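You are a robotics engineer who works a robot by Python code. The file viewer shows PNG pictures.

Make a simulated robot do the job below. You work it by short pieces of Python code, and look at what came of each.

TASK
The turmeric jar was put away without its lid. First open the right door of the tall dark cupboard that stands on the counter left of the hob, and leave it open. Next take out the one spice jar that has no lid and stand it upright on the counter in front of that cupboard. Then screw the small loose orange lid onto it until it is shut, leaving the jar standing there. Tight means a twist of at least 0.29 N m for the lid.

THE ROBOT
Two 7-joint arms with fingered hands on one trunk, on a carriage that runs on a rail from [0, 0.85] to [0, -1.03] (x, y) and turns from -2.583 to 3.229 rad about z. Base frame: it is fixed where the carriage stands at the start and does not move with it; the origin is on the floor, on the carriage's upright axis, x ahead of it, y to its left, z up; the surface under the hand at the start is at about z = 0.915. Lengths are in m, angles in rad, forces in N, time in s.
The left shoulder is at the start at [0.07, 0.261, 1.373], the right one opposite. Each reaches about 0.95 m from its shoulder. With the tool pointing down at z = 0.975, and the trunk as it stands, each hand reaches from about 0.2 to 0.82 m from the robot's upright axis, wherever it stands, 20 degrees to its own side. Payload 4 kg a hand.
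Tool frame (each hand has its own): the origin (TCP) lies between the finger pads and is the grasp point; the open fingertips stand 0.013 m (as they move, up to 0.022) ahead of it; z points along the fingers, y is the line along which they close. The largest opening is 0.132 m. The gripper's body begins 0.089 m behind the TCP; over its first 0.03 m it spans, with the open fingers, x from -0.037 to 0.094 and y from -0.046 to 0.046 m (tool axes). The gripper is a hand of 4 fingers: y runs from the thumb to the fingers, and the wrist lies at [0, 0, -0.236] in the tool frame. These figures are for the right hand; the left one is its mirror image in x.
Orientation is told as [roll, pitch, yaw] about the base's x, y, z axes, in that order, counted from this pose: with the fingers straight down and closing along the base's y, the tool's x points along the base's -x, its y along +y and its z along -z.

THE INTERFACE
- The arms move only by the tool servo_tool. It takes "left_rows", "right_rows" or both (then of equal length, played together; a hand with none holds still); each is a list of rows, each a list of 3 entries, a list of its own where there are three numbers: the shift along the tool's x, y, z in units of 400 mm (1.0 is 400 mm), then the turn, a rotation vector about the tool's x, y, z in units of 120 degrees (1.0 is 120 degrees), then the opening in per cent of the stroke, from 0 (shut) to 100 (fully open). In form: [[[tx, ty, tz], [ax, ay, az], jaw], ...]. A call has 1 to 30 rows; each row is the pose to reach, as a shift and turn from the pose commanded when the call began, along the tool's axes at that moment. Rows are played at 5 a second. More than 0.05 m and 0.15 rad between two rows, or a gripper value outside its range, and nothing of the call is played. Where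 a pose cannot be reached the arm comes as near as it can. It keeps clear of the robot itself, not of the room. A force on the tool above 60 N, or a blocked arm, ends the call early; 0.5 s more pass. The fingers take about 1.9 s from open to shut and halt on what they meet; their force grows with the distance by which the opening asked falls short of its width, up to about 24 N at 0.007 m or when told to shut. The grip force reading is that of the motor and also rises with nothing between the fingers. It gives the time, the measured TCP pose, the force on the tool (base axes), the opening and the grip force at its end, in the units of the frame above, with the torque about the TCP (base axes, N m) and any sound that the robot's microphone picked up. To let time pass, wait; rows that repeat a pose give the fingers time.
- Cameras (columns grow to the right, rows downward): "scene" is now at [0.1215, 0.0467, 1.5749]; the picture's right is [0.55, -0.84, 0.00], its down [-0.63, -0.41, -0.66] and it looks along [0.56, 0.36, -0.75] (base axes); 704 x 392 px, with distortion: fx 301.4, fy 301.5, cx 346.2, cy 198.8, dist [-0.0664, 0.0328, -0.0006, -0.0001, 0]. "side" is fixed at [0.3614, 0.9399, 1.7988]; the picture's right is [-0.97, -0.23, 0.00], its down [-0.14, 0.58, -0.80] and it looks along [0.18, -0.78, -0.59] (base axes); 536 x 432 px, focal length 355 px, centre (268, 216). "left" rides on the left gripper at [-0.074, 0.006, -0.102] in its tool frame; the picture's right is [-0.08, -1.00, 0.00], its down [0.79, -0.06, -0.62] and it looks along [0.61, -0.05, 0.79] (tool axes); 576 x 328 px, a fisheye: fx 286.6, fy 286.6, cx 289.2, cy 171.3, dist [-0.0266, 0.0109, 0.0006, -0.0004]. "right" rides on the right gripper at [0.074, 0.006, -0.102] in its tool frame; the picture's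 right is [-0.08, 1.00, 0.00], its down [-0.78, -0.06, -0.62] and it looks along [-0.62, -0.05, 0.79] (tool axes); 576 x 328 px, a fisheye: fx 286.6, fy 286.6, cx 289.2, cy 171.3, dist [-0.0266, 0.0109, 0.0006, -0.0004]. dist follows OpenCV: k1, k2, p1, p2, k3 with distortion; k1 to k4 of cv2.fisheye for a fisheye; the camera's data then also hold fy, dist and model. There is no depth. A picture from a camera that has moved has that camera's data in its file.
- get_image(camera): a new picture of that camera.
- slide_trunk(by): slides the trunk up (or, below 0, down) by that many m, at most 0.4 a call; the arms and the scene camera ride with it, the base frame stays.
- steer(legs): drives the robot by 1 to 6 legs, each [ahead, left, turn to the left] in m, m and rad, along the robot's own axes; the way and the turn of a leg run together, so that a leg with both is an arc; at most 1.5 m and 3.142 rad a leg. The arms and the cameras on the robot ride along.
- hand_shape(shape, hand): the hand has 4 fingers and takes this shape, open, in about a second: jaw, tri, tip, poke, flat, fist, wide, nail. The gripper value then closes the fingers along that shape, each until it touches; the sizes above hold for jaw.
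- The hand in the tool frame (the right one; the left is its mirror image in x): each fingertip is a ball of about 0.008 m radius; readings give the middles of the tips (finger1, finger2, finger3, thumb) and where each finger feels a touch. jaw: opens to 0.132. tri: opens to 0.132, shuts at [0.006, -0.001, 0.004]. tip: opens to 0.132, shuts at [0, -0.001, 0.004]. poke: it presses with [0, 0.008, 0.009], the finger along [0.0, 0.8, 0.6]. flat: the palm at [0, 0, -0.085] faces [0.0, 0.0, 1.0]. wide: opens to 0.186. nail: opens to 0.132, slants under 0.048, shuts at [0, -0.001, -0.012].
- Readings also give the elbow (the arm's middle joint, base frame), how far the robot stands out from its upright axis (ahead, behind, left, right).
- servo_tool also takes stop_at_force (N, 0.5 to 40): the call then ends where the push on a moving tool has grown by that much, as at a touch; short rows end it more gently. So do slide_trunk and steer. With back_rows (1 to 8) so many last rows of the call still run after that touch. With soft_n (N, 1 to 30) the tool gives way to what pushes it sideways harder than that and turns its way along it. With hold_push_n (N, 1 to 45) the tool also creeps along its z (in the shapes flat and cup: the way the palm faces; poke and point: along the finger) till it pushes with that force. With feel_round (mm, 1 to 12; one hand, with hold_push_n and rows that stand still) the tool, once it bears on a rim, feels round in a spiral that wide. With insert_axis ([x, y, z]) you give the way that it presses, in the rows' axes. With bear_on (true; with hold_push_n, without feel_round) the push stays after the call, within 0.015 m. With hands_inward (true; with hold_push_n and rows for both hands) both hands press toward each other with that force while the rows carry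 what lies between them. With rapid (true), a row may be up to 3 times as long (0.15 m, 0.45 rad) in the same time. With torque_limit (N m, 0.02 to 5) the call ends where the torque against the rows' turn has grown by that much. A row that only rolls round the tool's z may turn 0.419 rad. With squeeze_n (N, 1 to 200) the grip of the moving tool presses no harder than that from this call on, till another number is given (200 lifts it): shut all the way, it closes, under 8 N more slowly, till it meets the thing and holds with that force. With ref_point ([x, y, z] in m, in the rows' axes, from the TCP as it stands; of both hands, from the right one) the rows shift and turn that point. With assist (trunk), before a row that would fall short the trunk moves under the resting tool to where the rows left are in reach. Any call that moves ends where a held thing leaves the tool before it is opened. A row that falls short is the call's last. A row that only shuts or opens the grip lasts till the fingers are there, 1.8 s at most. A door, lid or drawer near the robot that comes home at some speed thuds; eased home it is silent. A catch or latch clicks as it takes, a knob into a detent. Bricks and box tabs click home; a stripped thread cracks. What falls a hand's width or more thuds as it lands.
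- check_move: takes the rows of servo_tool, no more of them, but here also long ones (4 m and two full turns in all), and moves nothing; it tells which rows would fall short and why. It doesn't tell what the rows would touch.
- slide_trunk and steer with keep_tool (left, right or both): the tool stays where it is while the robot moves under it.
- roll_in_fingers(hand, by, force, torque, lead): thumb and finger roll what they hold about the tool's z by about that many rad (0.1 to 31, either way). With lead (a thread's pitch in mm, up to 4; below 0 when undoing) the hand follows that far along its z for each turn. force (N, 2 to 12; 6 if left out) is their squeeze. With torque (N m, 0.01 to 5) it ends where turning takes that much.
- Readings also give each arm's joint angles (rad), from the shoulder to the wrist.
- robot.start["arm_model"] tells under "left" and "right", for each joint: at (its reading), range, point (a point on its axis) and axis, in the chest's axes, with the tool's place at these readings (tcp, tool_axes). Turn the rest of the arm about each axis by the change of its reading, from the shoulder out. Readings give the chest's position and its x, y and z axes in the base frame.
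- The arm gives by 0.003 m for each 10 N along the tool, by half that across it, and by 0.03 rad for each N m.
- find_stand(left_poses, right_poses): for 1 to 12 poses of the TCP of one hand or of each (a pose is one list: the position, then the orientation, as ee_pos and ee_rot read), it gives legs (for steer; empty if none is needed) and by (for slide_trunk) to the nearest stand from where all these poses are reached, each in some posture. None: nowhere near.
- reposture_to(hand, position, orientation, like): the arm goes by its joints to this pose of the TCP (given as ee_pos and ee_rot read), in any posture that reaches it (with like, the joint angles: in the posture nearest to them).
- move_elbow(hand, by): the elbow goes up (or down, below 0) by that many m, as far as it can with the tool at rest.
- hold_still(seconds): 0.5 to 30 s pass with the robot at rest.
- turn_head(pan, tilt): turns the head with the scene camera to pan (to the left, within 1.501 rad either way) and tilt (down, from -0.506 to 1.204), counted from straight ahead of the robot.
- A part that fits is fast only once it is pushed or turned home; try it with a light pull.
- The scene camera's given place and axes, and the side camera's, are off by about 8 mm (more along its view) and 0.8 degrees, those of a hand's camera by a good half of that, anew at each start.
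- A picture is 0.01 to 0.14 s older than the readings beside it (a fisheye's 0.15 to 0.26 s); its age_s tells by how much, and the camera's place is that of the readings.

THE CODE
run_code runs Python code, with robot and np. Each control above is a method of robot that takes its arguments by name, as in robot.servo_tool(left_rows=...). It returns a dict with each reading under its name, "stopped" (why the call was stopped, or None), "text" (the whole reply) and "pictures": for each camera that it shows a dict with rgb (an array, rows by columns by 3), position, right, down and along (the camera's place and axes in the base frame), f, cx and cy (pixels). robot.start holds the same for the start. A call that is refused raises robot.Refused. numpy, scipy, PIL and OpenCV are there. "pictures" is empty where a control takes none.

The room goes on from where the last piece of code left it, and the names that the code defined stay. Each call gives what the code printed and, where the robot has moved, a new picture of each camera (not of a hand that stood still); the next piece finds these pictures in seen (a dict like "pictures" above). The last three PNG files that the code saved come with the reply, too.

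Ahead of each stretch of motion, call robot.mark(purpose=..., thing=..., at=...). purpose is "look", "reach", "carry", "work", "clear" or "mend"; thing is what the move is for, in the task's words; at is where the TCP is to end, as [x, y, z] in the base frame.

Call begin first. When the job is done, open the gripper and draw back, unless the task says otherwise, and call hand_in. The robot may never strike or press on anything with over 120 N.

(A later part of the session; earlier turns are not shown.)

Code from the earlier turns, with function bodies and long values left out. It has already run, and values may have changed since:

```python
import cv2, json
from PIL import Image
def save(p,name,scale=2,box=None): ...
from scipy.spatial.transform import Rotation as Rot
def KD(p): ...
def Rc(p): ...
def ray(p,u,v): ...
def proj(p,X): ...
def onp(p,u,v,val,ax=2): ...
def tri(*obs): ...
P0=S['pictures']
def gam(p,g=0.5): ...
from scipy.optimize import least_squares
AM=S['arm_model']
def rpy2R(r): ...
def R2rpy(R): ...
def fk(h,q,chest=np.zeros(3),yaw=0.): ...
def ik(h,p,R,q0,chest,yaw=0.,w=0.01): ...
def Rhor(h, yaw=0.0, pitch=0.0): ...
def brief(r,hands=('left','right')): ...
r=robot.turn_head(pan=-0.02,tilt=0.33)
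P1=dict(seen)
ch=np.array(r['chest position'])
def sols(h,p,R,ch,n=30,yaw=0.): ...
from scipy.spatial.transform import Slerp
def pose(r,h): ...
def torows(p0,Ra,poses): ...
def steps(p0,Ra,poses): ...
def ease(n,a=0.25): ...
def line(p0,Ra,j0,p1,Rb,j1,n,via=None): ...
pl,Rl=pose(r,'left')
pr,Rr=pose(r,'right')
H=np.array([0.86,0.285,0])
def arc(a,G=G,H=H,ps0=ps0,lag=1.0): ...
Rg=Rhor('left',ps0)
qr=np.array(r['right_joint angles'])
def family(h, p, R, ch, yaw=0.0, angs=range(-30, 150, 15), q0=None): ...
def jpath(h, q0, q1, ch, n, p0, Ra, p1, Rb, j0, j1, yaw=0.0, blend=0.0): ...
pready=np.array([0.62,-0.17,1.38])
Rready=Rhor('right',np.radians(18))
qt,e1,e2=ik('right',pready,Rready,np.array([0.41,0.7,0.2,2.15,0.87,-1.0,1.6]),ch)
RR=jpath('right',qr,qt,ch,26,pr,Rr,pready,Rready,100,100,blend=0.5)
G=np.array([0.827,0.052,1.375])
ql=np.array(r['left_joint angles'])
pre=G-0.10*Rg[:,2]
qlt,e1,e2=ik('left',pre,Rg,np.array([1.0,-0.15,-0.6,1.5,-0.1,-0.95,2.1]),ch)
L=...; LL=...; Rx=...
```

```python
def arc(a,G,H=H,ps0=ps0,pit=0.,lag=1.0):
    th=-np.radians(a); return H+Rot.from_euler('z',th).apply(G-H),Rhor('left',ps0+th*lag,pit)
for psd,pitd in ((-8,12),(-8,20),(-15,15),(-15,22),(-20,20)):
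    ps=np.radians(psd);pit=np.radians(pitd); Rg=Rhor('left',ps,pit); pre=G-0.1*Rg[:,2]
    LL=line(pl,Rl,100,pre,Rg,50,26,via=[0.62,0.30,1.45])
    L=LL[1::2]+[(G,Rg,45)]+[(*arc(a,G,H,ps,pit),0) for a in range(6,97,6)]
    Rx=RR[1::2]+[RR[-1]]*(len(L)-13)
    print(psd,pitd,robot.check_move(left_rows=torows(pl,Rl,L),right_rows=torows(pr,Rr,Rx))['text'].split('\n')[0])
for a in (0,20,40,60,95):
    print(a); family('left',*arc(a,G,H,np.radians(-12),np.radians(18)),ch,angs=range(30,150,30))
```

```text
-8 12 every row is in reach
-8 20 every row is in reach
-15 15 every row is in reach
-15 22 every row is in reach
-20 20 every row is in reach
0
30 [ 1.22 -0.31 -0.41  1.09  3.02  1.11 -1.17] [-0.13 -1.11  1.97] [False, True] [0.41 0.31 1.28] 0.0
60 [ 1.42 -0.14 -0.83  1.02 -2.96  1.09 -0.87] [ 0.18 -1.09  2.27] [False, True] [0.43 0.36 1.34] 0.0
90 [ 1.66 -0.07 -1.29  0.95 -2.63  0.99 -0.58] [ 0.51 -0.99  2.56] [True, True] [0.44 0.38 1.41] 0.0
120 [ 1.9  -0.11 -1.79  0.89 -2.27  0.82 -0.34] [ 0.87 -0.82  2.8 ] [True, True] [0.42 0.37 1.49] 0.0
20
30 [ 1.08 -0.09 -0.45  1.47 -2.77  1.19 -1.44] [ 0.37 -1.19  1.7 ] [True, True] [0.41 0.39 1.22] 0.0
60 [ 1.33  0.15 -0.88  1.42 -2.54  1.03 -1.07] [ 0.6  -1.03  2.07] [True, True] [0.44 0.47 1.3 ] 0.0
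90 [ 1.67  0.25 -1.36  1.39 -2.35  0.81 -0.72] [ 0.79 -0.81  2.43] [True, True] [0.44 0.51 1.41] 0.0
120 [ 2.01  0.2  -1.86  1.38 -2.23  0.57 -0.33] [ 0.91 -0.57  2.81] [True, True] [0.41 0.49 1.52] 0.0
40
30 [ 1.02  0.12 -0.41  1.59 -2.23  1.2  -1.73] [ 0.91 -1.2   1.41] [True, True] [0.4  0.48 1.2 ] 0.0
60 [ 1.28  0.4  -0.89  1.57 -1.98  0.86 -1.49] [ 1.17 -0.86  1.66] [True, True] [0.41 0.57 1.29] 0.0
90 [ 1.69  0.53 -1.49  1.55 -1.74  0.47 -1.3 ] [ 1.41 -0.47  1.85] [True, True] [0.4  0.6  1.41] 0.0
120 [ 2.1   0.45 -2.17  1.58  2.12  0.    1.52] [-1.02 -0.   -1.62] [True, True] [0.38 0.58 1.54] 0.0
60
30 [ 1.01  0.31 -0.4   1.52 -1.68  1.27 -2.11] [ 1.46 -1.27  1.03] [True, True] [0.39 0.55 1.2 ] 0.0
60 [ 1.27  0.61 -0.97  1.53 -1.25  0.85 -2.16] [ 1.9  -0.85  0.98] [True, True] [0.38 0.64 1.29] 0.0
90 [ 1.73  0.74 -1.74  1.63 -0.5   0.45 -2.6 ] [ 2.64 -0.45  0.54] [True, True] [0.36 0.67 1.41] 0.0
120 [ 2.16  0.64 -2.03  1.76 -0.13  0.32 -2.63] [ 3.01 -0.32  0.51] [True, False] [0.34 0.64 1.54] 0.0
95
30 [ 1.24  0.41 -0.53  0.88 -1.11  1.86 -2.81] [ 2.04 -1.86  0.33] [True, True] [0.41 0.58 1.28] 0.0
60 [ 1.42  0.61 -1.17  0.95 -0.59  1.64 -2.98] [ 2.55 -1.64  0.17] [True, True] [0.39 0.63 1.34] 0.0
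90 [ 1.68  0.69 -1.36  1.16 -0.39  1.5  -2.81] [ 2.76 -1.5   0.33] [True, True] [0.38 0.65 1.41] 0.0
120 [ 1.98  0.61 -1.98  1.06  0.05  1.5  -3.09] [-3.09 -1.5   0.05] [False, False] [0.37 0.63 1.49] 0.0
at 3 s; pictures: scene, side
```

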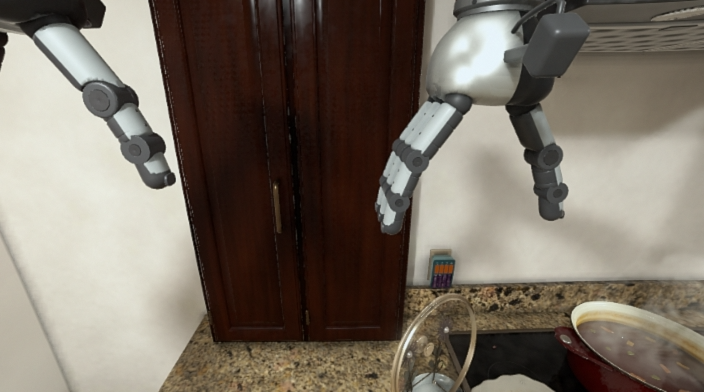

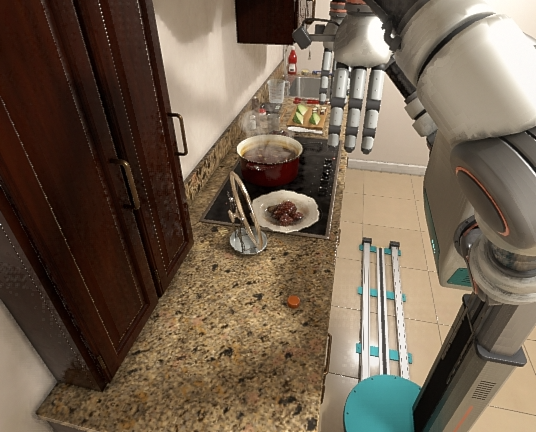

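```python
ps=np.radians(-6);pit=np.radians(16); Rg=Rhor('left',ps,pit); pre=G-0.085*Rg[:,2]
LL=line(pl,Rl,100,pre,Rg,40,26,via=[0.60,0.33,1.47])
CM={}
def play(left=None,right=None,check=True,**kw):
    global r
    a={}
    for h,L in (('left',left),('right',right)):
        if L is not None:
            p0,Ra=CM.get(h) or pose(r,h); a[h+'_rows']=torows(p0,Ra,L)
    if check:
        t=robot.check_move(**a)['text']
        if 'every row is in reach' not in t: print(t); return None
    r=robot.servo_tool(**a,**kw)
    for h,L in (('left',left),('right',right)):
        if L is not None:
            CM[h]=(L[-1][0].copy(),L[-1][1].copy())
            pm,Rm=pose(r,h)
            if r['stopped'] or np.linalg.norm(pm-L[-1][0])>0.004 or Rot.from_matrix(Rm.T@L[-1][1]).magnitude()>0.03: CM[h]=None
    brief(r,[h for h,L in (('left',left),('right',right)) if L is not None])
    extra=[l for l in r['text'].split('\n') if not l.startswith(('t:','left_','right_','trunk travel','robot x','stands out','chest','head pan'))]
    if extra: print(extra)
    return r
def cur(h): return CM.get(h) or pose(r,h)
robot.mark(purpose='reach',thing='right door of the cupboard',at=list(G))
play(LL,RR)
```

```text
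t 9.2 stopped None
left pos [0.746, 0.0592, 1.3977] rot [0.015, -1.288, -0.12] F [0.7, 0.8, 0.4] T [-0.01, -0.03, -0.05] open 0.0516 gf 0.1
   q [2.244, -0.175, -2.117, 1.215, -2.087, 0.93, 0.106] elbow [0.3605, 0.3492, 1.5875]
right pos [0.62, -0.1695, 1.38] rot [2.301, 1.567, -0.525] F [0.0, -0.3, 0.2] T [-0.01, -0.04, 0.0] open 0.1319 gf 0.0
   q [0.464, 1.375, -0.548, 2.243, -0.086, -0.45, 3.03] elbow [0.1339, -0.4424, 1.3061]
base [-0.0011, 0.1781, 0.002] chest [0.0002, 0.181, 1.372]
["left joints allow a turn about the tool's z of: [1.396, -3.491]", "right joints allow a turn about the tool's z of: [2.094, -6.283]"]
at 9 s; pictures: scene, right, left, side
```

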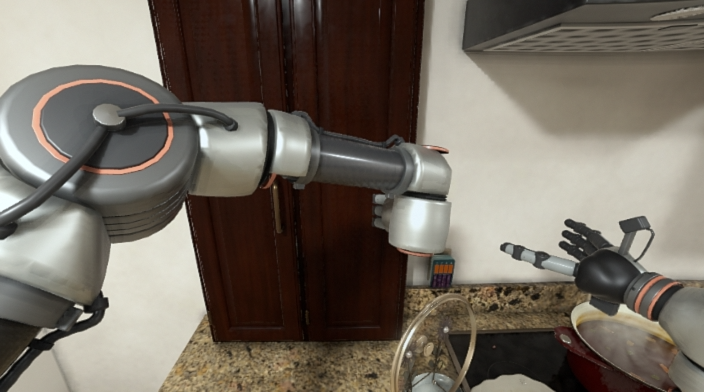

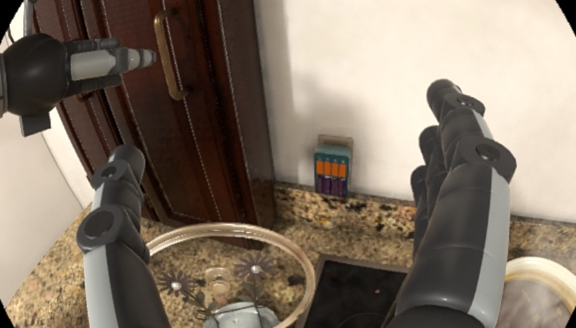

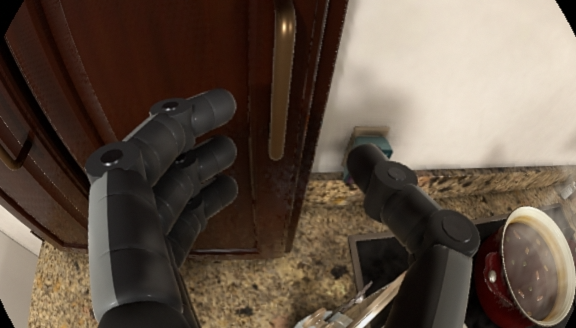

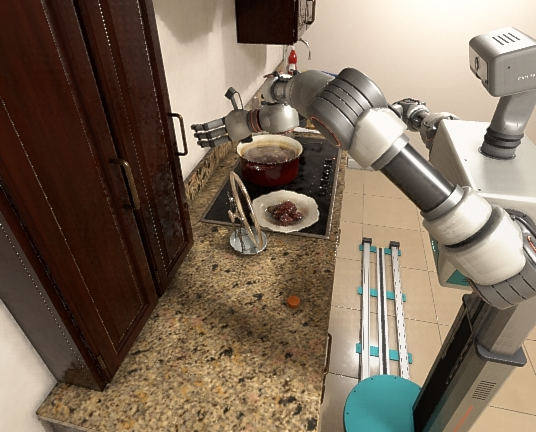

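```python
P2=dict(seen)
def mark(p,pts,name,scale,box,g=0.6):
    q=gam(p,g); im=np.array(Image.fromarray(q['rgb']).crop(box).resize((int((box[2]-box[0])*scale),int((box[3]-box[1])*scale)),Image.BICUBIC))
    if len(pts):
        for u,v in proj(p,pts): cv2.circle(im,(int((u+.5-box[0])*scale),int((v+.5-box[1])*scale)),3,(0,255,0),-1)
    Image.fromarray(im).save(name)
def px(u,v,scale,box): return box[0]+u/scale-.5,box[1]+v/scale-.5
pts=[[0.822,0.052,z] for z in (1.315,1.375,1.435)]+[[0.856,0.052,z] for z in (1.315,1.435)]
mark(P2['left'],pts,'a.png',6,(200,0,400,200))
mark(P2['right'],pts,'b.png',8,(110,0,260,130))
print(r['left_fingertips'])
```

```text
[[-0.0226, 0.0346, 0.0045], [0.0001, 0.0334, 0.0052], [0.0236, 0.034, 0.0054], [0.0006, -0.0351, 0.0031]]
at 9 s; pictures: a.png, b.png
```

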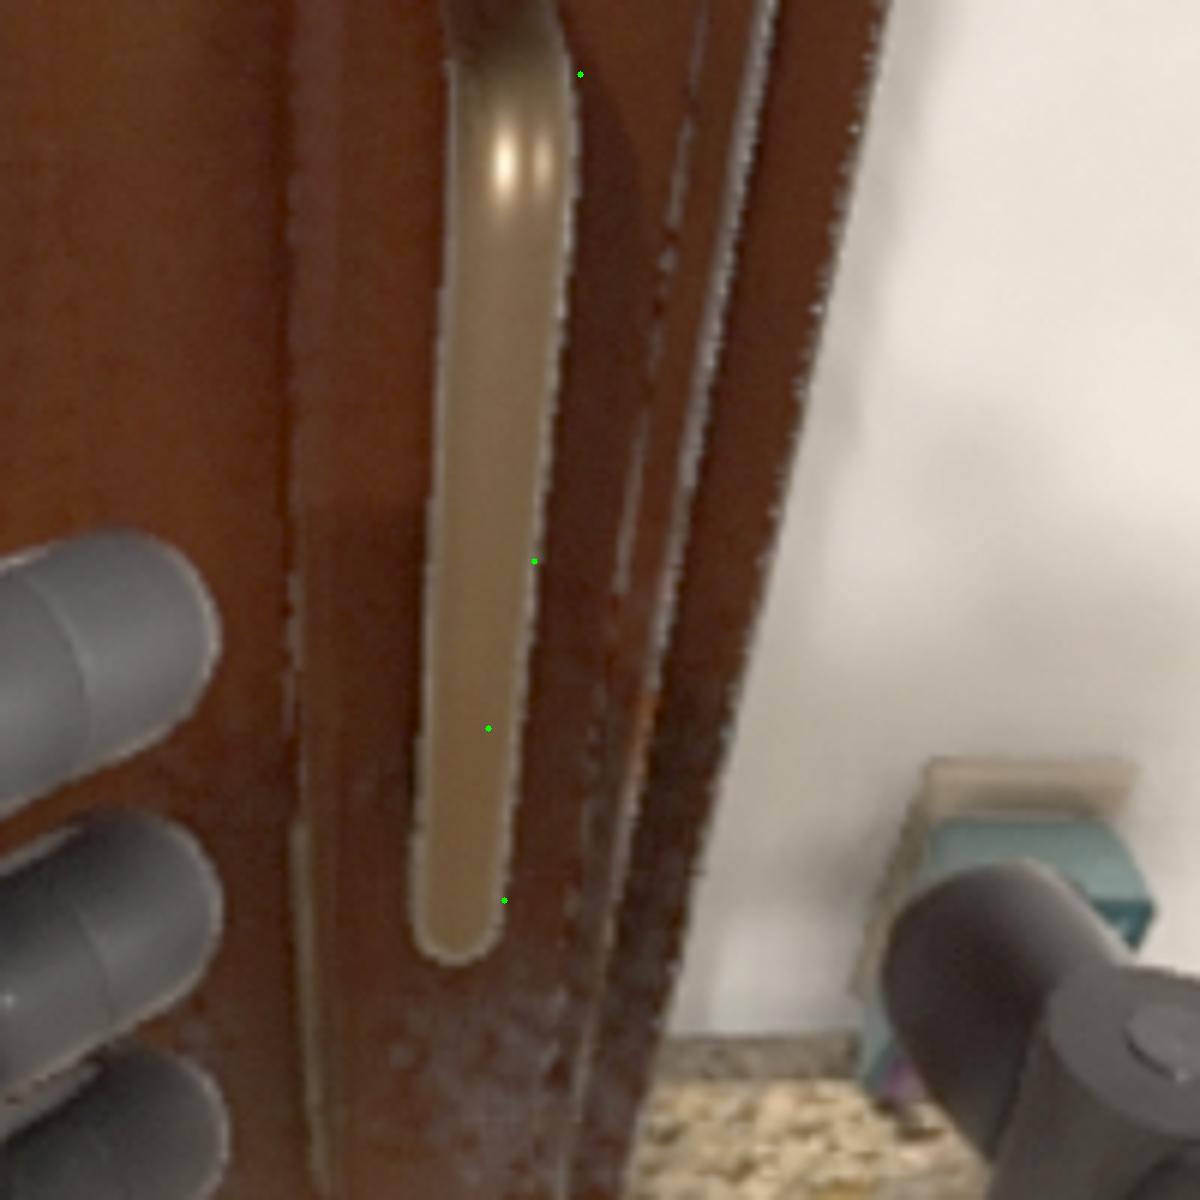

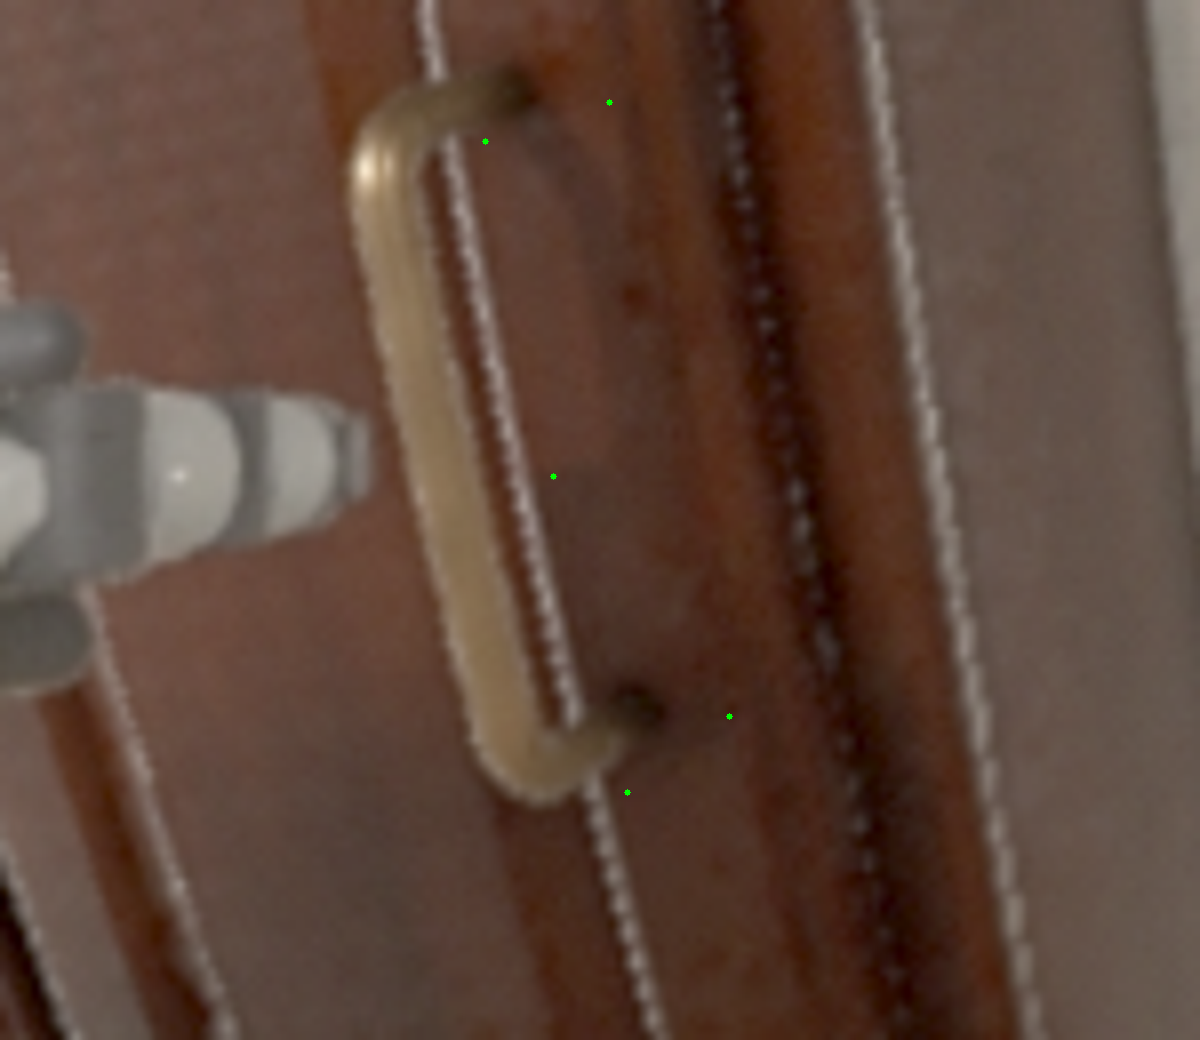

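```python
ZC=0.915
CAL={k:np.zeros(6) for k in ('scene','side','left','right')}
def cal(p,name,c=None):
    c=CAL[name] if c is None else c
    R=Rc(p); U,_,Vt=np.linalg.svd(R); R=U@Vt
    q=dict(p); q['position']=np.array(p['position'])+R@c[:3]; R2=R@Rot.from_rotvec(c[3:]).as_matrix()
    q['right'],q['down'],q['along']=R2.T; return q
def ortho(p,x0=0.33,x1=0.99,y0=-0.2,y1=0.66,res=0.002,z=None):
    xs=np.arange(x0,x1,res); ys=np.arange(y0,y1,res); X,Y=np.meshgrid(xs,ys,indexing='ij')
    Pw=np.c_[X.ravel(),Y.ravel(),np.full(X.size,ZC if z is None else z)]
    uv=proj(p,Pw).astype(np.float32); uv[(Pw-p['position'])@p['along']<0.02]=-100
    uv=uv.reshape(*X.shape,2)
    return cv2.remap(p['rgb'],uv[...,0],uv[...,1],cv2.INTER_CUBIC),uv
PICS={'s0':('scene',P0['scene']),'d0':('side',P0['side']),'r0':('right',P0['right']),'r1':('right',P1['right']),'s1':('scene',P1['scene']),'l2':('left',P2['left']),'r2':('right',P2['right']),'l0':('left',P0['left'])}
def hp(im):
    g=cv2.cvtColor(im,cv2.COLOR_RGB2GRAY).astype(np.float32); return cv2.GaussianBlur(g,(0,0),1.3)-cv2.GaussianBlur(g,(0,0),7)
def match(a,b,w=16,sr=14,step=20,thr=0.62):
    (ia,ua),(ib,ub)=ortho(cal(PICS[a][1],PICS[a][0])),ortho(cal(PICS[b][1],PICS[b][0]))
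    def granite(im):
        f=cv2.GaussianBlur(im.astype(np.float32),(0,0),4); return (f[...,0]-f[...,2]>14)&(f[...,1]>0.72*f[...,0])&(f[...,0]>55)&(f[...,2]<0.8*f[...,0])
    ma,mb=granite(ia),granite(ib); ga,gb=hp(ia),hp(ib); out=[]
    for i in range(w,ga.shape[0]-w,step):
        for j in range(w,ga.shape[1]-w,step):
            if ma[i-w:i+w,j-w:j+w].mean()<0.93 or mb[i-w:i+w,j-w:j+w].mean()<0.88: continue
            i0,j0=max(0,i-w-sr),max(0,j-w-sr)
            m=cv2.matchTemplate(gb[i0:i+w+sr,j0:j+w+sr],ga[i-w:i+w,j-w:j+w],cv2.TM_CCOEFF_NORMED)
            k,l=np.unravel_index(m.argmax(),m.shape)
            if m[k,l]<thr or k in(0,m.shape[0]-1) or l in(0,m.shape[1]-1): continue
            dk=(m[k-1,l]-m[k+1,l])/(2*(m[k-1,l]-2*m[k,l]+m[k+1,l])); dl=(m[k,l-1]-m[k,l+1])/(2*(m[k,l-1]-2*m[k,l]+m[k,l+1]))
            ii,jj=i0+k+dk+w,j0+l+dl+w
            vb=[float(cv2.getRectSubPix(np.ascontiguousarray(ub[...,c]),(1,1),(float(jj),float(ii)))[0,0]) for c in (0,1)]
            out.append((a,ua[i,j].astype(float),b,np.array(vb),(ii-i,jj-j)))
    return out
import itertools
MT=[]
for a,b in itertools.combinations(PICS,2):
    m=match(a,b)
    if len(m)>=3: print(a,b,len(m),np.median([x[4] for x in m],0)*2); MT+=m
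```

```text
s0 d0 158 [-2.5163  7.986 ]
s0 r0 105 [-8.6479  6.0075]
s0 r1 128 [-11.0736   0.3435]
s0 s1 28 [-1.4707 -4.8878]
s0 l2 17 [-3.9649 13.8204]
s0 r2 20 [-5.5793 25.3184]
d0 r0 105 [-6.1307 -1.1893]
d0 r1 126 [-8.943  -6.5975]
d0 s1 32 [  0.483  -13.9849]
d0 l2 31 [-2.9635  2.9044]
d0 r2 33 [-2.7164 14.3189]
r0 r1 107 [-2.6107 -4.6777]
r0 s1 4 [ 5.7164 -8.9139]
r0 l2 7 [4.0476 7.397 ]
r0 r2 32 [ 2.3807 16.2065]
r1 s1 19 [ 9.3898 -3.6392]
r1 l2 9 [ 7.6443 11.8463]
r1 r2 29 [ 4.5189 22.3117]
s1 l2 19 [-2.3602 15.316 ]
s1 r2 8 [-3.5201 21.3903]
l2 r2 13 [-1.5366  5.0355]
at 9 s; pictures: none, as the robot has not moved
```

```python
PICS['s2']=('scene',P2['scene'])
bl=(200,0,400,200); br=(110,0,260,130)
MAN={
 'hb':[('r1',240+331/6-.5,140+760/6-.5),('d0',742/4-.5,60+372/4-.5),('s0',320+1079/5-.5,324/5-.5),('r0',260+623/5-.5,60+1000/5-.5),('l2',*px(458,925,6,bl)),('r2',*px(522,768,8,br))],
 'ht':[('r1',240+338/6-.5,140+1060/6-.5),('d0',722/4-.5,60+225/4-.5),('l2',*px(513,150,6,bl)),('r2',*px(388,160,8,br))],
 'ftop':[('r2',*px(515,88,8,br)),('d0',672/4-.5,60+218/4-.5)],
 'fbot':[('r2',*px(640,712,8,br)),('d0',700/4-.5,60+374/4-.5)],
 'pcL':[('s1',140+742/4-.5,100+913/4-.5),('s0',320+530/5-.5,762/5-.5),('d0',668/4-.5,60+858/4-.5),('r1',240+697/6-.5,140+190/6-.5)],
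 'pcR':[('s1',140+962/4-.5,100+909/4-.5),('r0',260+515/5-.5,60+555/5-.5),('d0',752/4-.5,60+727/4-.5),('r1',240+366/6-.5,140+214/6-.5)],
 'hinge':[('s1',140+670/4-.5,100+868/4-.5),('s0',320+470/5-.5,680/5-.5),('d0',630/4-.5,60+868/4-.5)],
 'fl1':[('s0',320+819/5-.5,979/5-.5),('r0',260+508/5-.5,60+363/5-.5),('s1',140+1078/4-.5,100+1019/4-.5),('r2',175.3,285)],
 'fl2':[('s0',320+1096/5-.5,974/5-.5),('r0',260+280/5-.5,60+503/5-.5),('s1',140+1227/4-.5,100+918/4-.5),('r2',255.5,268.5)],
 'Lh':[('s1',140+558/4-.5,100+524/4-.5),('s0',320+438/5-.5,172/5-.5),('d0',547/4-.5,60+588/4-.5)],
}
def rays(p,uv):
    K,D=KD(p); pt=np.array(uv,float).reshape(-1,1,2)
    q=(cv2.fisheye.undistortPoints(pt,K,D) if p.get('model')=='fisheye' else cv2.undistortPointsIter(pt,K,D,None,None,(3,50,1e-9))).reshape(-1,2)
    d=np.c_[q,np.ones(len(q))]; return d/np.linalg.norm(d,axis=1)[:,None]
PN={}
TIPOBS=[]
def BA():
    global ZC
    cams=list(CAL); used=[k for k in PICS]
    groups={}
    for a,ua,b,ub,_ in MT: groups.setdefault((a,b),[]).append((ua,ub))
    groups={k:(rays(PICS[k[0]][1],[x[0] for x in v]),rays(PICS[k[1]][1],[x[1] for x in v])) for k,v in groups.items()}
    man={n:[(k,rays(PICS[k][1],[[u,v]])[0]) for k,u,v in o] for n,o in MAN.items()}
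    sig={'scene':(0.008,0.012),'side':(0.008,0.012),'left':(0.004,0.007),'right':(0.004,0.007)}
    def f(x,ret=False):
        C={c:x[6*i:6*i+6] for i,c in enumerate(cams)}; zc=x[24]; N={k:x[25+6*i:31+6*i] for i,k in enumerate(used)}
        Q={k:cal(PICS[k][1],None,C[PICS[k][0]]+N[k]) for k in used}; Q={k:(q['position'],Rc(q)) for k,q in Q.items()}
        res=[]
        for (a,b),(da,db) in groups.items():
            wa,wb=da@Q[a][1].T,db@Q[b][1].T
            Xa=Q[a][0]+wa*((zc-Q[a][0][2])/wa[:,2])[:,None]; Xb=Q[b][0]+wb*((zc-Q[b][0][2])/wb[:,2])[:,None]
            res.append(((Xa-Xb)[:,:2]/0.0015*min(1,np.sqrt(25/len(da)))).ravel())
        pts={}
        for n,o in man.items():
            Ms=[np.eye(3)-np.outer(Q[k][1]@d,Q[k][1]@d) for k,d in o]; X=np.linalg.solve(sum(Ms),sum(M@Q[k][0] for M,(k,d) in zip(Ms,o)))
            for it in range(1):
                W=[1/np.sum((X-Q[k][0])**2) for k,d in o]; X=np.linalg.solve(sum(w*M for w,M in zip(W,Ms)),sum(w*M@Q[k][0] for w,M,(k,d) in zip(W,Ms,o)))
            e=[M@(X-Q[k][0])/np.linalg.norm(X-Q[k][0])*300 for M,(k,d) in zip(Ms,o)]; res+= [x_/1.0 for x_ in e]; pts[n]=(X,np.linalg.norm(e,axis=1))
        for k,X,u,v,s in TIPOBS:
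            q=cal(PICS[k][1],None,C[PICS[k][0]]); res.append((proj(q,X)[0]-[u,v])/s)
        for c in cams: res+= [C[c][:3]/sig[c][0],C[c][3:]/sig[c][1]]
        for k in used:
            s=1e-2 if PICS[k][0]=='side' else 1
            res+= [N[k][:3]/(0.001*s),N[k][3:]/(0.002*s)]
        res.append([(zc-0.915)/0.004])
        if ret: return C,zc,N,pts
        return np.concatenate(res)
    x0=np.r_[np.concatenate([CAL[c] for c in cams]),ZC,np.zeros(6*len(used))]
    s=least_squares(f,x0,loss='soft_l1',f_scale=2,x_scale=0.003)
    C,zc,N,pts=f(s.x,True); CAL.update(C); PN.update(N); ZC=zc
    cov=np.sqrt(np.diag(np.linalg.inv(s.jac.T@s.jac)))
    print('cost',s.cost,len(s.fun),'zc',zc,cov[24])
    for i,c in enumerate(cams): print(c,C[c],cov[6*i:6*i+6])
    for n,v in pts.items(): print(n,v[0],np.round(v[1],1))
    return pts
pts=BA()
def tipview(p,h,rr,name,scale=3,box=(0,0,576,328)):
    q=cal(p,h); im=np.array(Image.fromarray(gam(p,0.6)['rgb']).crop(box).resize((int((box[2]-box[0])*scale),int((box[3]-box[1])*scale)),Image.BICUBIC))
    pp,RR_=pose(rr,h)
    for t in rr[h+'_fingertips']:
        X=pp+RR_@np.array(t); u,v=proj(q,X)[0]; rad=0.008/np.linalg.norm(X-q['position'])*286.6
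        cv2.circle(im,(int((u+.5-box[0])*scale),int((v+.5-box[1])*scale)),int(rad*scale),(0,255,0),1)
    Image.fromarray(im).save(name)
r2=r
tipview(P2['left'],'left',r,'a.png',5,(160,60,440,240)); tipview(P2['right'],'right',r,'b.png',4,(80,50,500,230))
```

```text
cost 68.43845445024002 2247 zc 0.915810375671098 0.00258530829845404
scene [-0.0073 -0.0062 -0.0056 -0.006  -0.003   0.0034] [0.002  0.0016 0.0026 0.002  0.0024 0.0021]
side [ 0.0024  0.0018  0.0054 -0.0008  0.0027  0.0087] [0.0032 0.0026 0.004  0.0013 0.0022 0.0014]
left [-0.0009  0.0003 -0.0029 -0.0012  0.0084 -0.0006] [0.0016 0.0019 0.0024 0.0033 0.0026 0.0028]
right [ 0.0076  0.0025  0.0038 -0.0007 -0.0014 -0.0021] [0.0009 0.001  0.0023 0.0016 0.0015 0.0021]
hb [0.8125 0.0584 1.3208] [0.2 0.3 0.6 1.  0.2 0.4]
ht [0.8135 0.0584 1.4316] [0.7 0.7 0.2 0.4]
ftop [0.8484 0.0586 1.4365] [0.1 0.3]
fbot [0.8477 0.0588 1.3157] [0.1 0.1]
pcL [0.8486 0.2401 0.9863] [0.4 0.6 0.2 0.1]
pcR [0.8476 0.0783 0.9886] [0.1 0.5 0.3 0.6]
hinge [0.8488 0.2895 1.0273] [0.5 0.3 0.3]
fl1 [0.6551 0.0407 1.0877] [0.1 0.2 0.3 0.1]
fl2 [ 0.7267 -0.0662  1.0876] [0.1 0.6 0.4 0.3]
Lh [0.8149 0.3396 1.3184] [0.2 0.2 0. ]
at 9 s; pictures: a.png, b.png
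```

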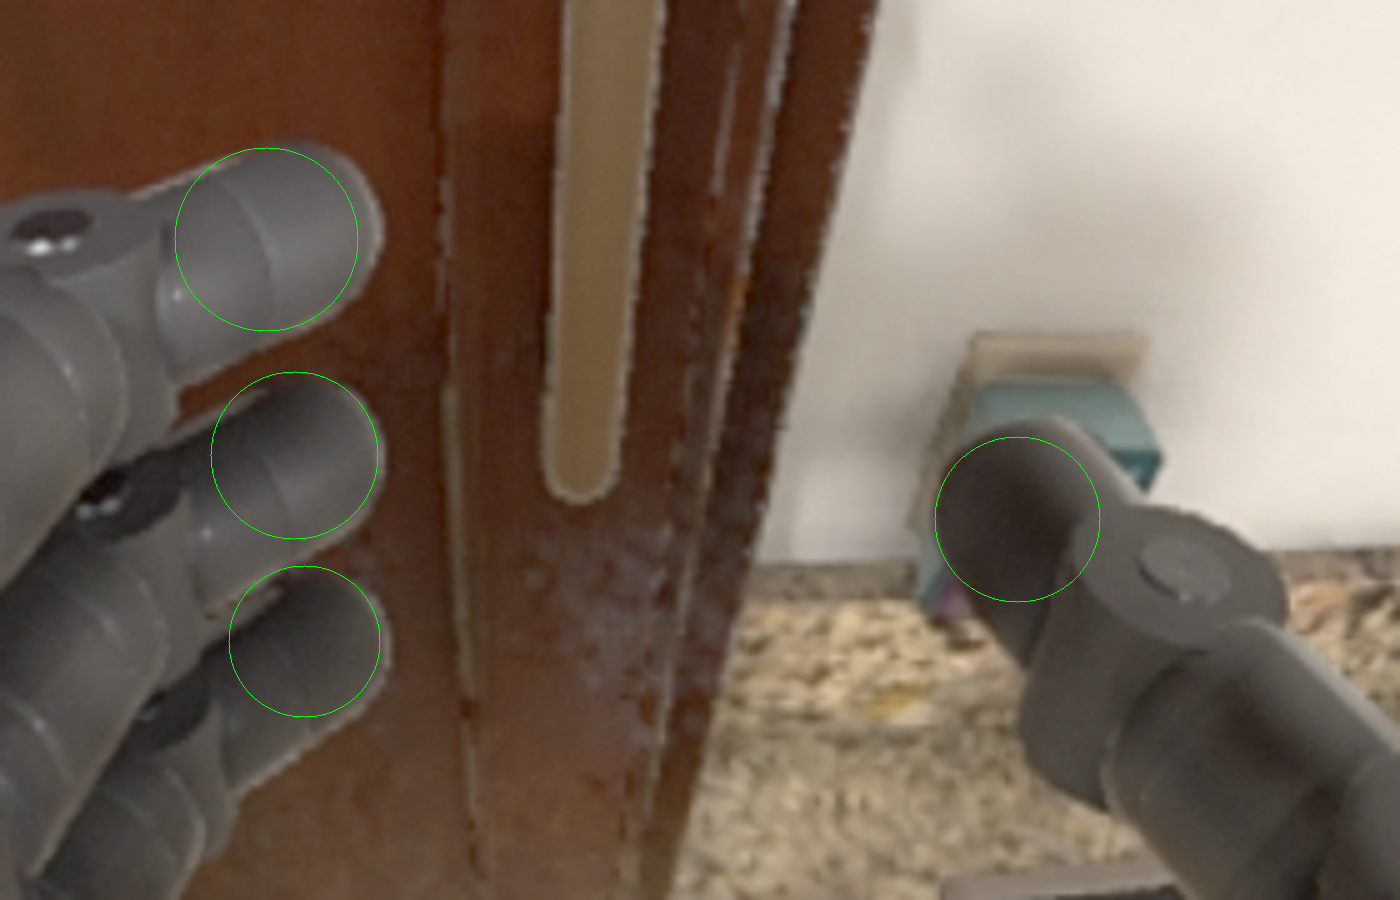

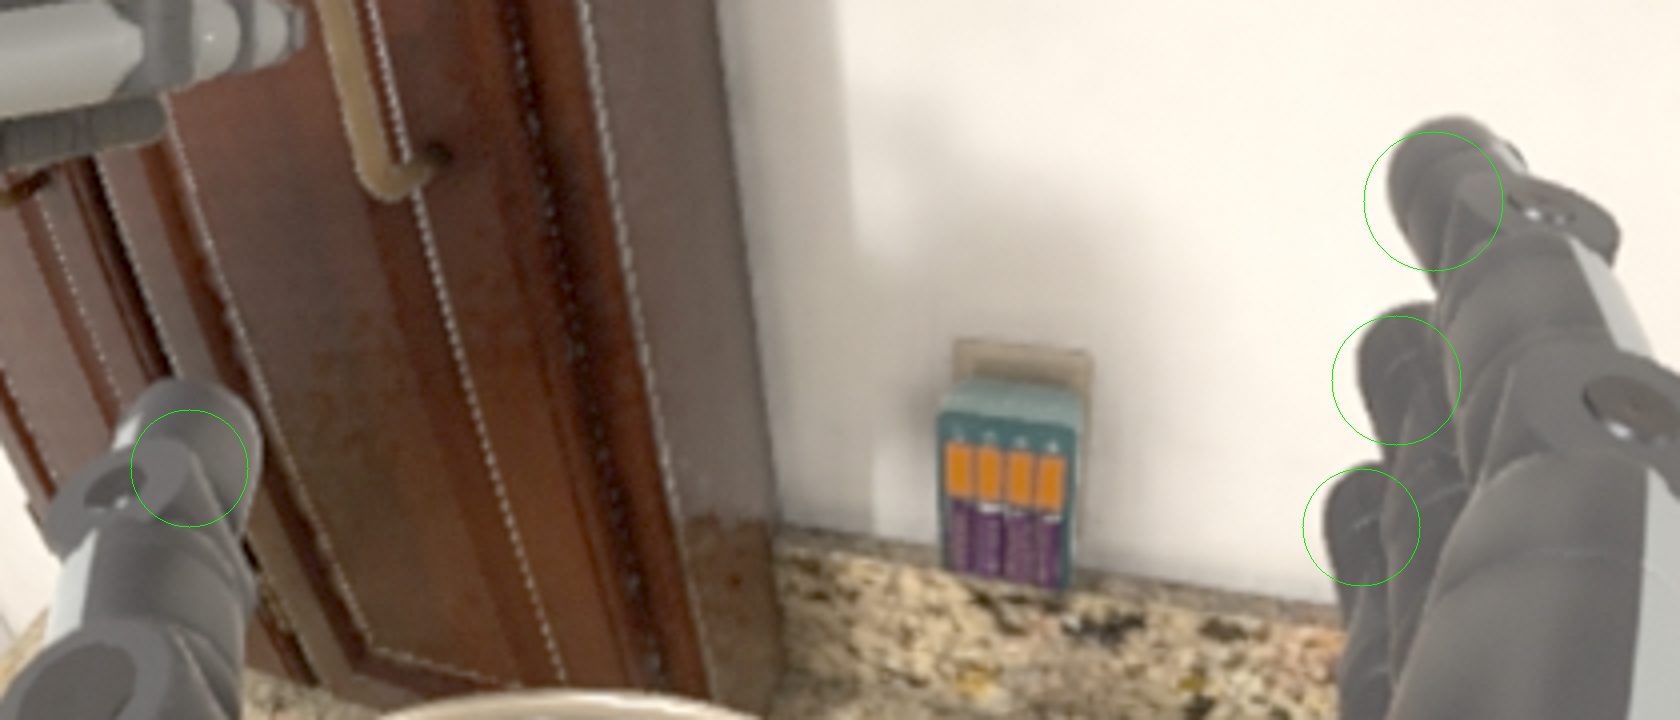

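```python
def Q(k): return cal(PICS[k][1],None,CAL[PICS[k][0]]+PN.get(k,0))
rim={'s0':[(u/2.5,v/2.5) for u,v in [(1128,560),(1160,482),(1240,415),(1340,389),(1420,405),(1453,465),(1425,540),(1350,603),(1250,630),(1165,617)]],
     'r0':[(u/3,v/3) for u,v in [(850,470),(885,375),(960,305),(1070,270),(1140,295),(1156,360),(1115,460),(1030,535),(935,565),(870,535)]],
     'd0':[(u/4,60+v/4) for u,v in [(930,452),(975,520),(1020,630),(1042,720),(1035,752),(985,680),(940,560)]]}
def fr(x):
    c=x[:3]; n=np.array([np.cos(x[3])*np.cos(x[4]),np.sin(x[3])*np.cos(x[4]),np.sin(x[4])]); a=np.cross(n,[0,0,1]);a/=np.linalg.norm(a);b=np.cross(n,a)
    t=np.linspace(0,2*np.pi,720); return c+x[5]*(np.outer(np.cos(t),a)+np.outer(np.sin(t),b))
def f(x):
    C=fr(x); return np.concatenate([[np.min(np.linalg.norm(proj(Q(k),C)-np.array(p),axis=1)) for p in v] for k,v in rim.items()])
s=least_squares(f,[0.675,-0.025,1.08,0.59,-0.25,0.135],diff_step=1e-3); RIM=fr(s.x); print(s.x,np.abs(s.fun).max())
H=np.array([0.849,0.2895,0]); d=np.linalg.norm(RIM[:,:2]-H[:2],axis=1); print('min dist to hinge',d.min(),RIM[d.argmin()],'top',RIM[:,2].max(),'ymax',RIM[RIM[:,1].argmax()],'xmin',RIM[RIM[:,0].argmin()])
print('knob',tri((Q('s0'),320+940/5,1012/5),(Q('s1'),140+1128/4,100+968/4),(Q('d0'),922/4,60+625/4)))
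print('door edge',onp(Q('r1'),240+268/6,140+170/6,0.848,0),onp(Q('s1'),140+1028/4,100+955/4,0.848,0))
G=np.array([0.819,0.058,1.372])
p0,Ra=cur('left')
L=line(p0,Ra,40,G,Rg,32,6)+[(G,Rg,0)]
play(left=L)
print(r['text'])
```

```text
[ 0.6664 -0.0308  1.0703  0.6059 -0.1615  0.141 ] 2.1886109133104963
min dist to hinge 0.32201757676688036 [0.6201 0.063  1.1649] top 1.2094445994084388 ymax [0.5886 0.0858 1.0854] xmin [0.5839 0.079  1.0383]
knob (array([ 0.7168, -0.0139,  1.0486]), array([0.0079, 0.0088, 0.0015]))
door edge [0.848  0.0307 0.9532] [0.848  0.0252 0.9414]
t 13.1 stopped None
left pos [0.8191, 0.0575, 1.3698] rot [0.015, -1.289, -0.12] F [1.0, -0.4, -1.0] T [0.02, 0.0, -0.04] open 0.0 gf 11.3
   q [2.044, -0.215, -2.089, 0.894, -2.126, 0.82, -0.089] elbow [0.3964, 0.3371, 1.5227]
base [-0.0011, 0.1781, 0.002] chest [0.0004, 0.1811, 1.372]
["left joints allow a turn about the tool's z of: [2.967, -3.491]"]
t: 13.1
left_ee_pos: [0.8191, 0.0575, 1.3698]
left_ee_rot: [0.015, -1.289, -0.12]
left_force: [1.0, -0.4, -1.0]
left_wrist_torque: [0.02, 0.0, -0.04]
left_opening: 0.0
left_finger_force: 11.3
left_shape: jaw
left_fingertips: [[-0.0231, 0.0024, 0.004], [0.0004, 0.0048, 0.0059], [0.0228, 0.0114, 0.0048], [0.0002, -0.0096, 0.0033]]
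left_touch: [-, -, [0.0241, 0.0046, 0.0018], -]
left_joint angles: [2.044, -0.215, -2.089, 0.894, -2.126, 0.82, -0.089]
left_elbow: [0.3964, 0.3371, 1.5227]
right_ee_pos: [0.6202, -0.1691, 1.3799]
right_ee_rot: [2.244, 1.568, -0.583]
right_force: [0.1, -0.3, 0.3]
right_wrist_torque: [-0.03, 0.0, 0.0]
right_opening: 0.1319
right_finger_force: 0.0
right_shape: jaw
right_fingertips: [[0.023, 0.0738, 0.0051], [-0.0002, 0.0737, 0.0052], [-0.0231, 0.0739, 0.0054], [-0.0005, -0.0751, 0.0034]]
right_joint angles: [0.466, 1.375, -0.55, 2.243, -0.086, -0.452, 3.03]
right_elbow: [0.1339, -0.4424, 1.3061]
left joints allow a turn about the tool's z of: [2.967, -3.491]
trunk travel left (down, up): [-0.85, 0.09]
robot x, y, heading: [-0.0011, 0.1781, 0.002]
stands out: [0.843, 0.218, 0.88, 1.42]
chest position: [0.0004, 0.1811, 1.372]
chest axes: [[1.0, 0.0002, -0.0001], [-0.0002, 1.0, -0.0001], [0.0001, 0.0001, 1.0]]
head pan, tilt: [-0.019, 0.332]
at 13 s; pictures: scene, right, left, side
```

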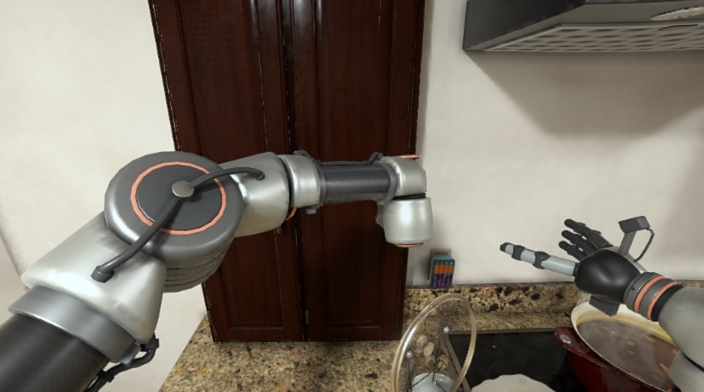

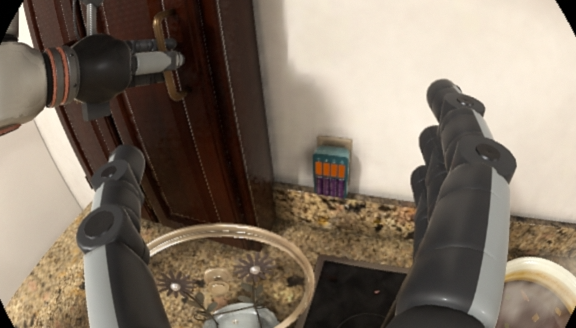

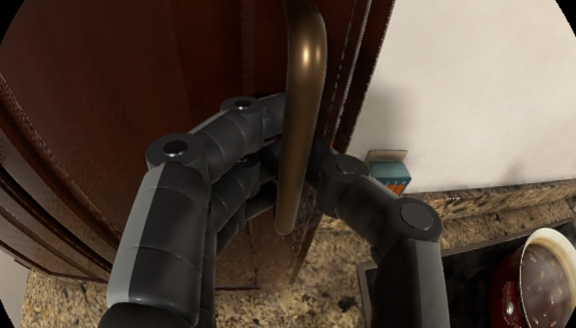

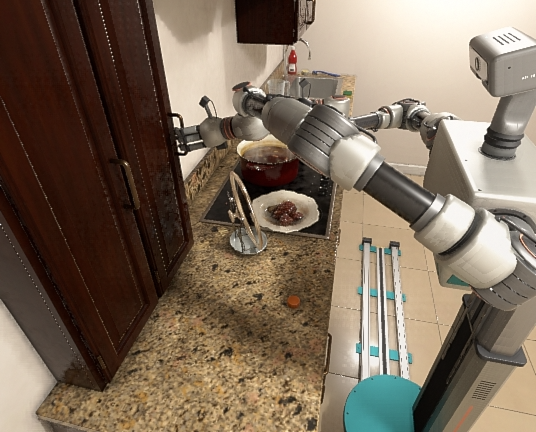

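```python
p0,Ra=cur('left')
def darc(a,lag=0.88):
    th=-np.radians(a); return H+Rot.from_euler('z',th).apply(G-H),Rhor('left',ps+th*lag,pit)
L=[(*darc(a),0) for a in 90*ease(30,0.3)]
print(steps(p0,Ra,L))
robot.mark(purpose='work',thing='right door of the cupboard',at=list(L[-1][0]))
play(left=L)
print([l for l in r['text'].split('\n') if 'left_touch' in l or 'left_fingertips' in l])
```

```text
[0.0156 0.0588]
t 19.4 stopped None
left pos [0.6136, 0.2953, 1.3732] rot [0.002, -1.289, -1.501] F [-2.8, -34.2, 0.4] T [-0.08, -0.03, -0.01] open 0.0 gf 24.0
   q [2.29, 0.691, -2.367, 1.522, -2.761, -0.92, -0.072] elbow [0.3105, 0.6604, 1.5526]
base [-0.0011, 0.1779, 0.002] chest [-0.0014, 0.1704, 1.3738]
["left joints allow a turn about the tool's z of: [2.967, -3.142]"]
['left_fingertips: [[-0.0229, -0.0057, 0.0022], [-0.0004, 0.006, 0.0073], [0.0234, 0.007, 0.0066], [-0.0006, -0.0036, 0.0018]]', 'left_touch: [[-0.0218, 0.0071, -0.014], -, [0.0236, 0.0062, -0.0002], [0.0016, -0.0008, -0.0047]]']
at 19 s; pictures: scene, right, left, side
```

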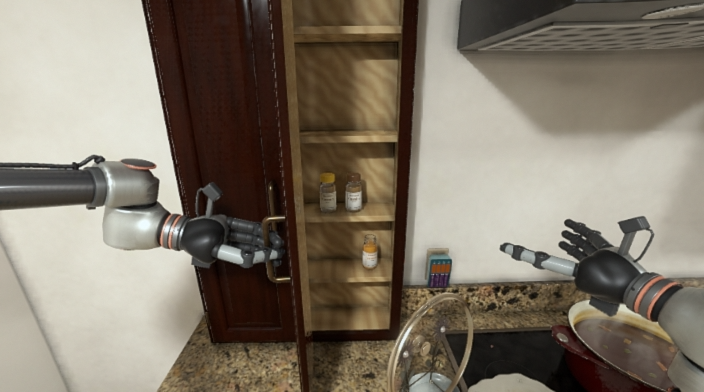

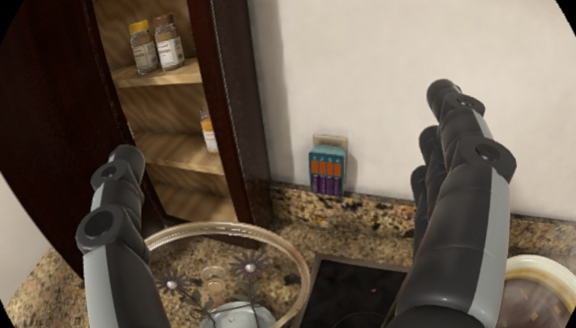

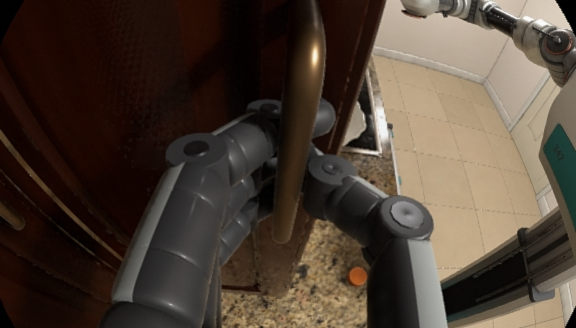

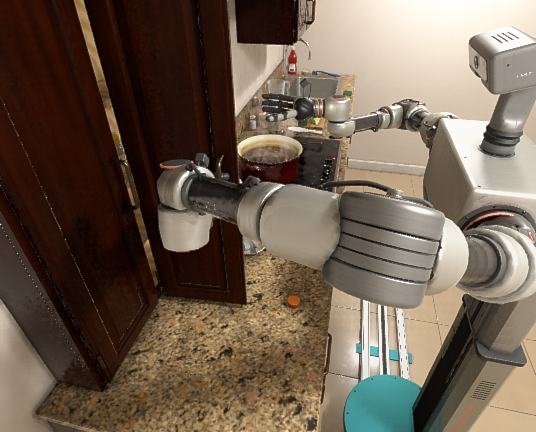

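```python
P3=dict(seen); r3=r
CM['left']=(L[-1][0].copy(),L[-1][1].copy())
pa,Rb=darc(83.5)
robot.mark(purpose='clear',thing='right door of the cupboard',at=list(pa))
L=[(*darc(a),0) for a in (88,85.5,83.5)]+[(pa,Rb,38)]
play(left=L)
print([l for l in r['text'].split('\n') if 'left_touch' in l or 'left_fingertips' in l])
P4=dict(seen) 
mark(robot.get_image(camera='scene')['pictures']['scene'],[],'a.png',7,(280,150,430,350),0.7)
mark(robot.get_image(camera='right')['pictures']['right'],[],'b.png',6,(90,0,290,240),0.7)
```

```text
t 21.6 stopped None
left pos [0.6155, 0.2932, 1.372] rot [0.011, -1.289, -1.399] F [0.1, 0.0, -0.7] T [-0.07, -0.02, 0.03] open 0.0496 gf 0.0
   q [2.34, 0.696, -2.388, 1.623, -2.723, -0.747, -0.068] elbow [0.2997, 0.6626, 1.567]
base [-0.0011, 0.1781, 0.002] chest [0.0004, 0.1811, 1.3722]
["left joints allow a turn about the tool's z of: [2.967, -3.142]"]
['left_fingertips: [[-0.023, 0.032, 0.0054], [0.0, 0.0331, 0.0059], [0.0232, 0.0329, 0.0047], [0.0003, -0.0338, 0.0033]]']
at 22 s; pictures: scene, right, left, side, a.png, b.png
```

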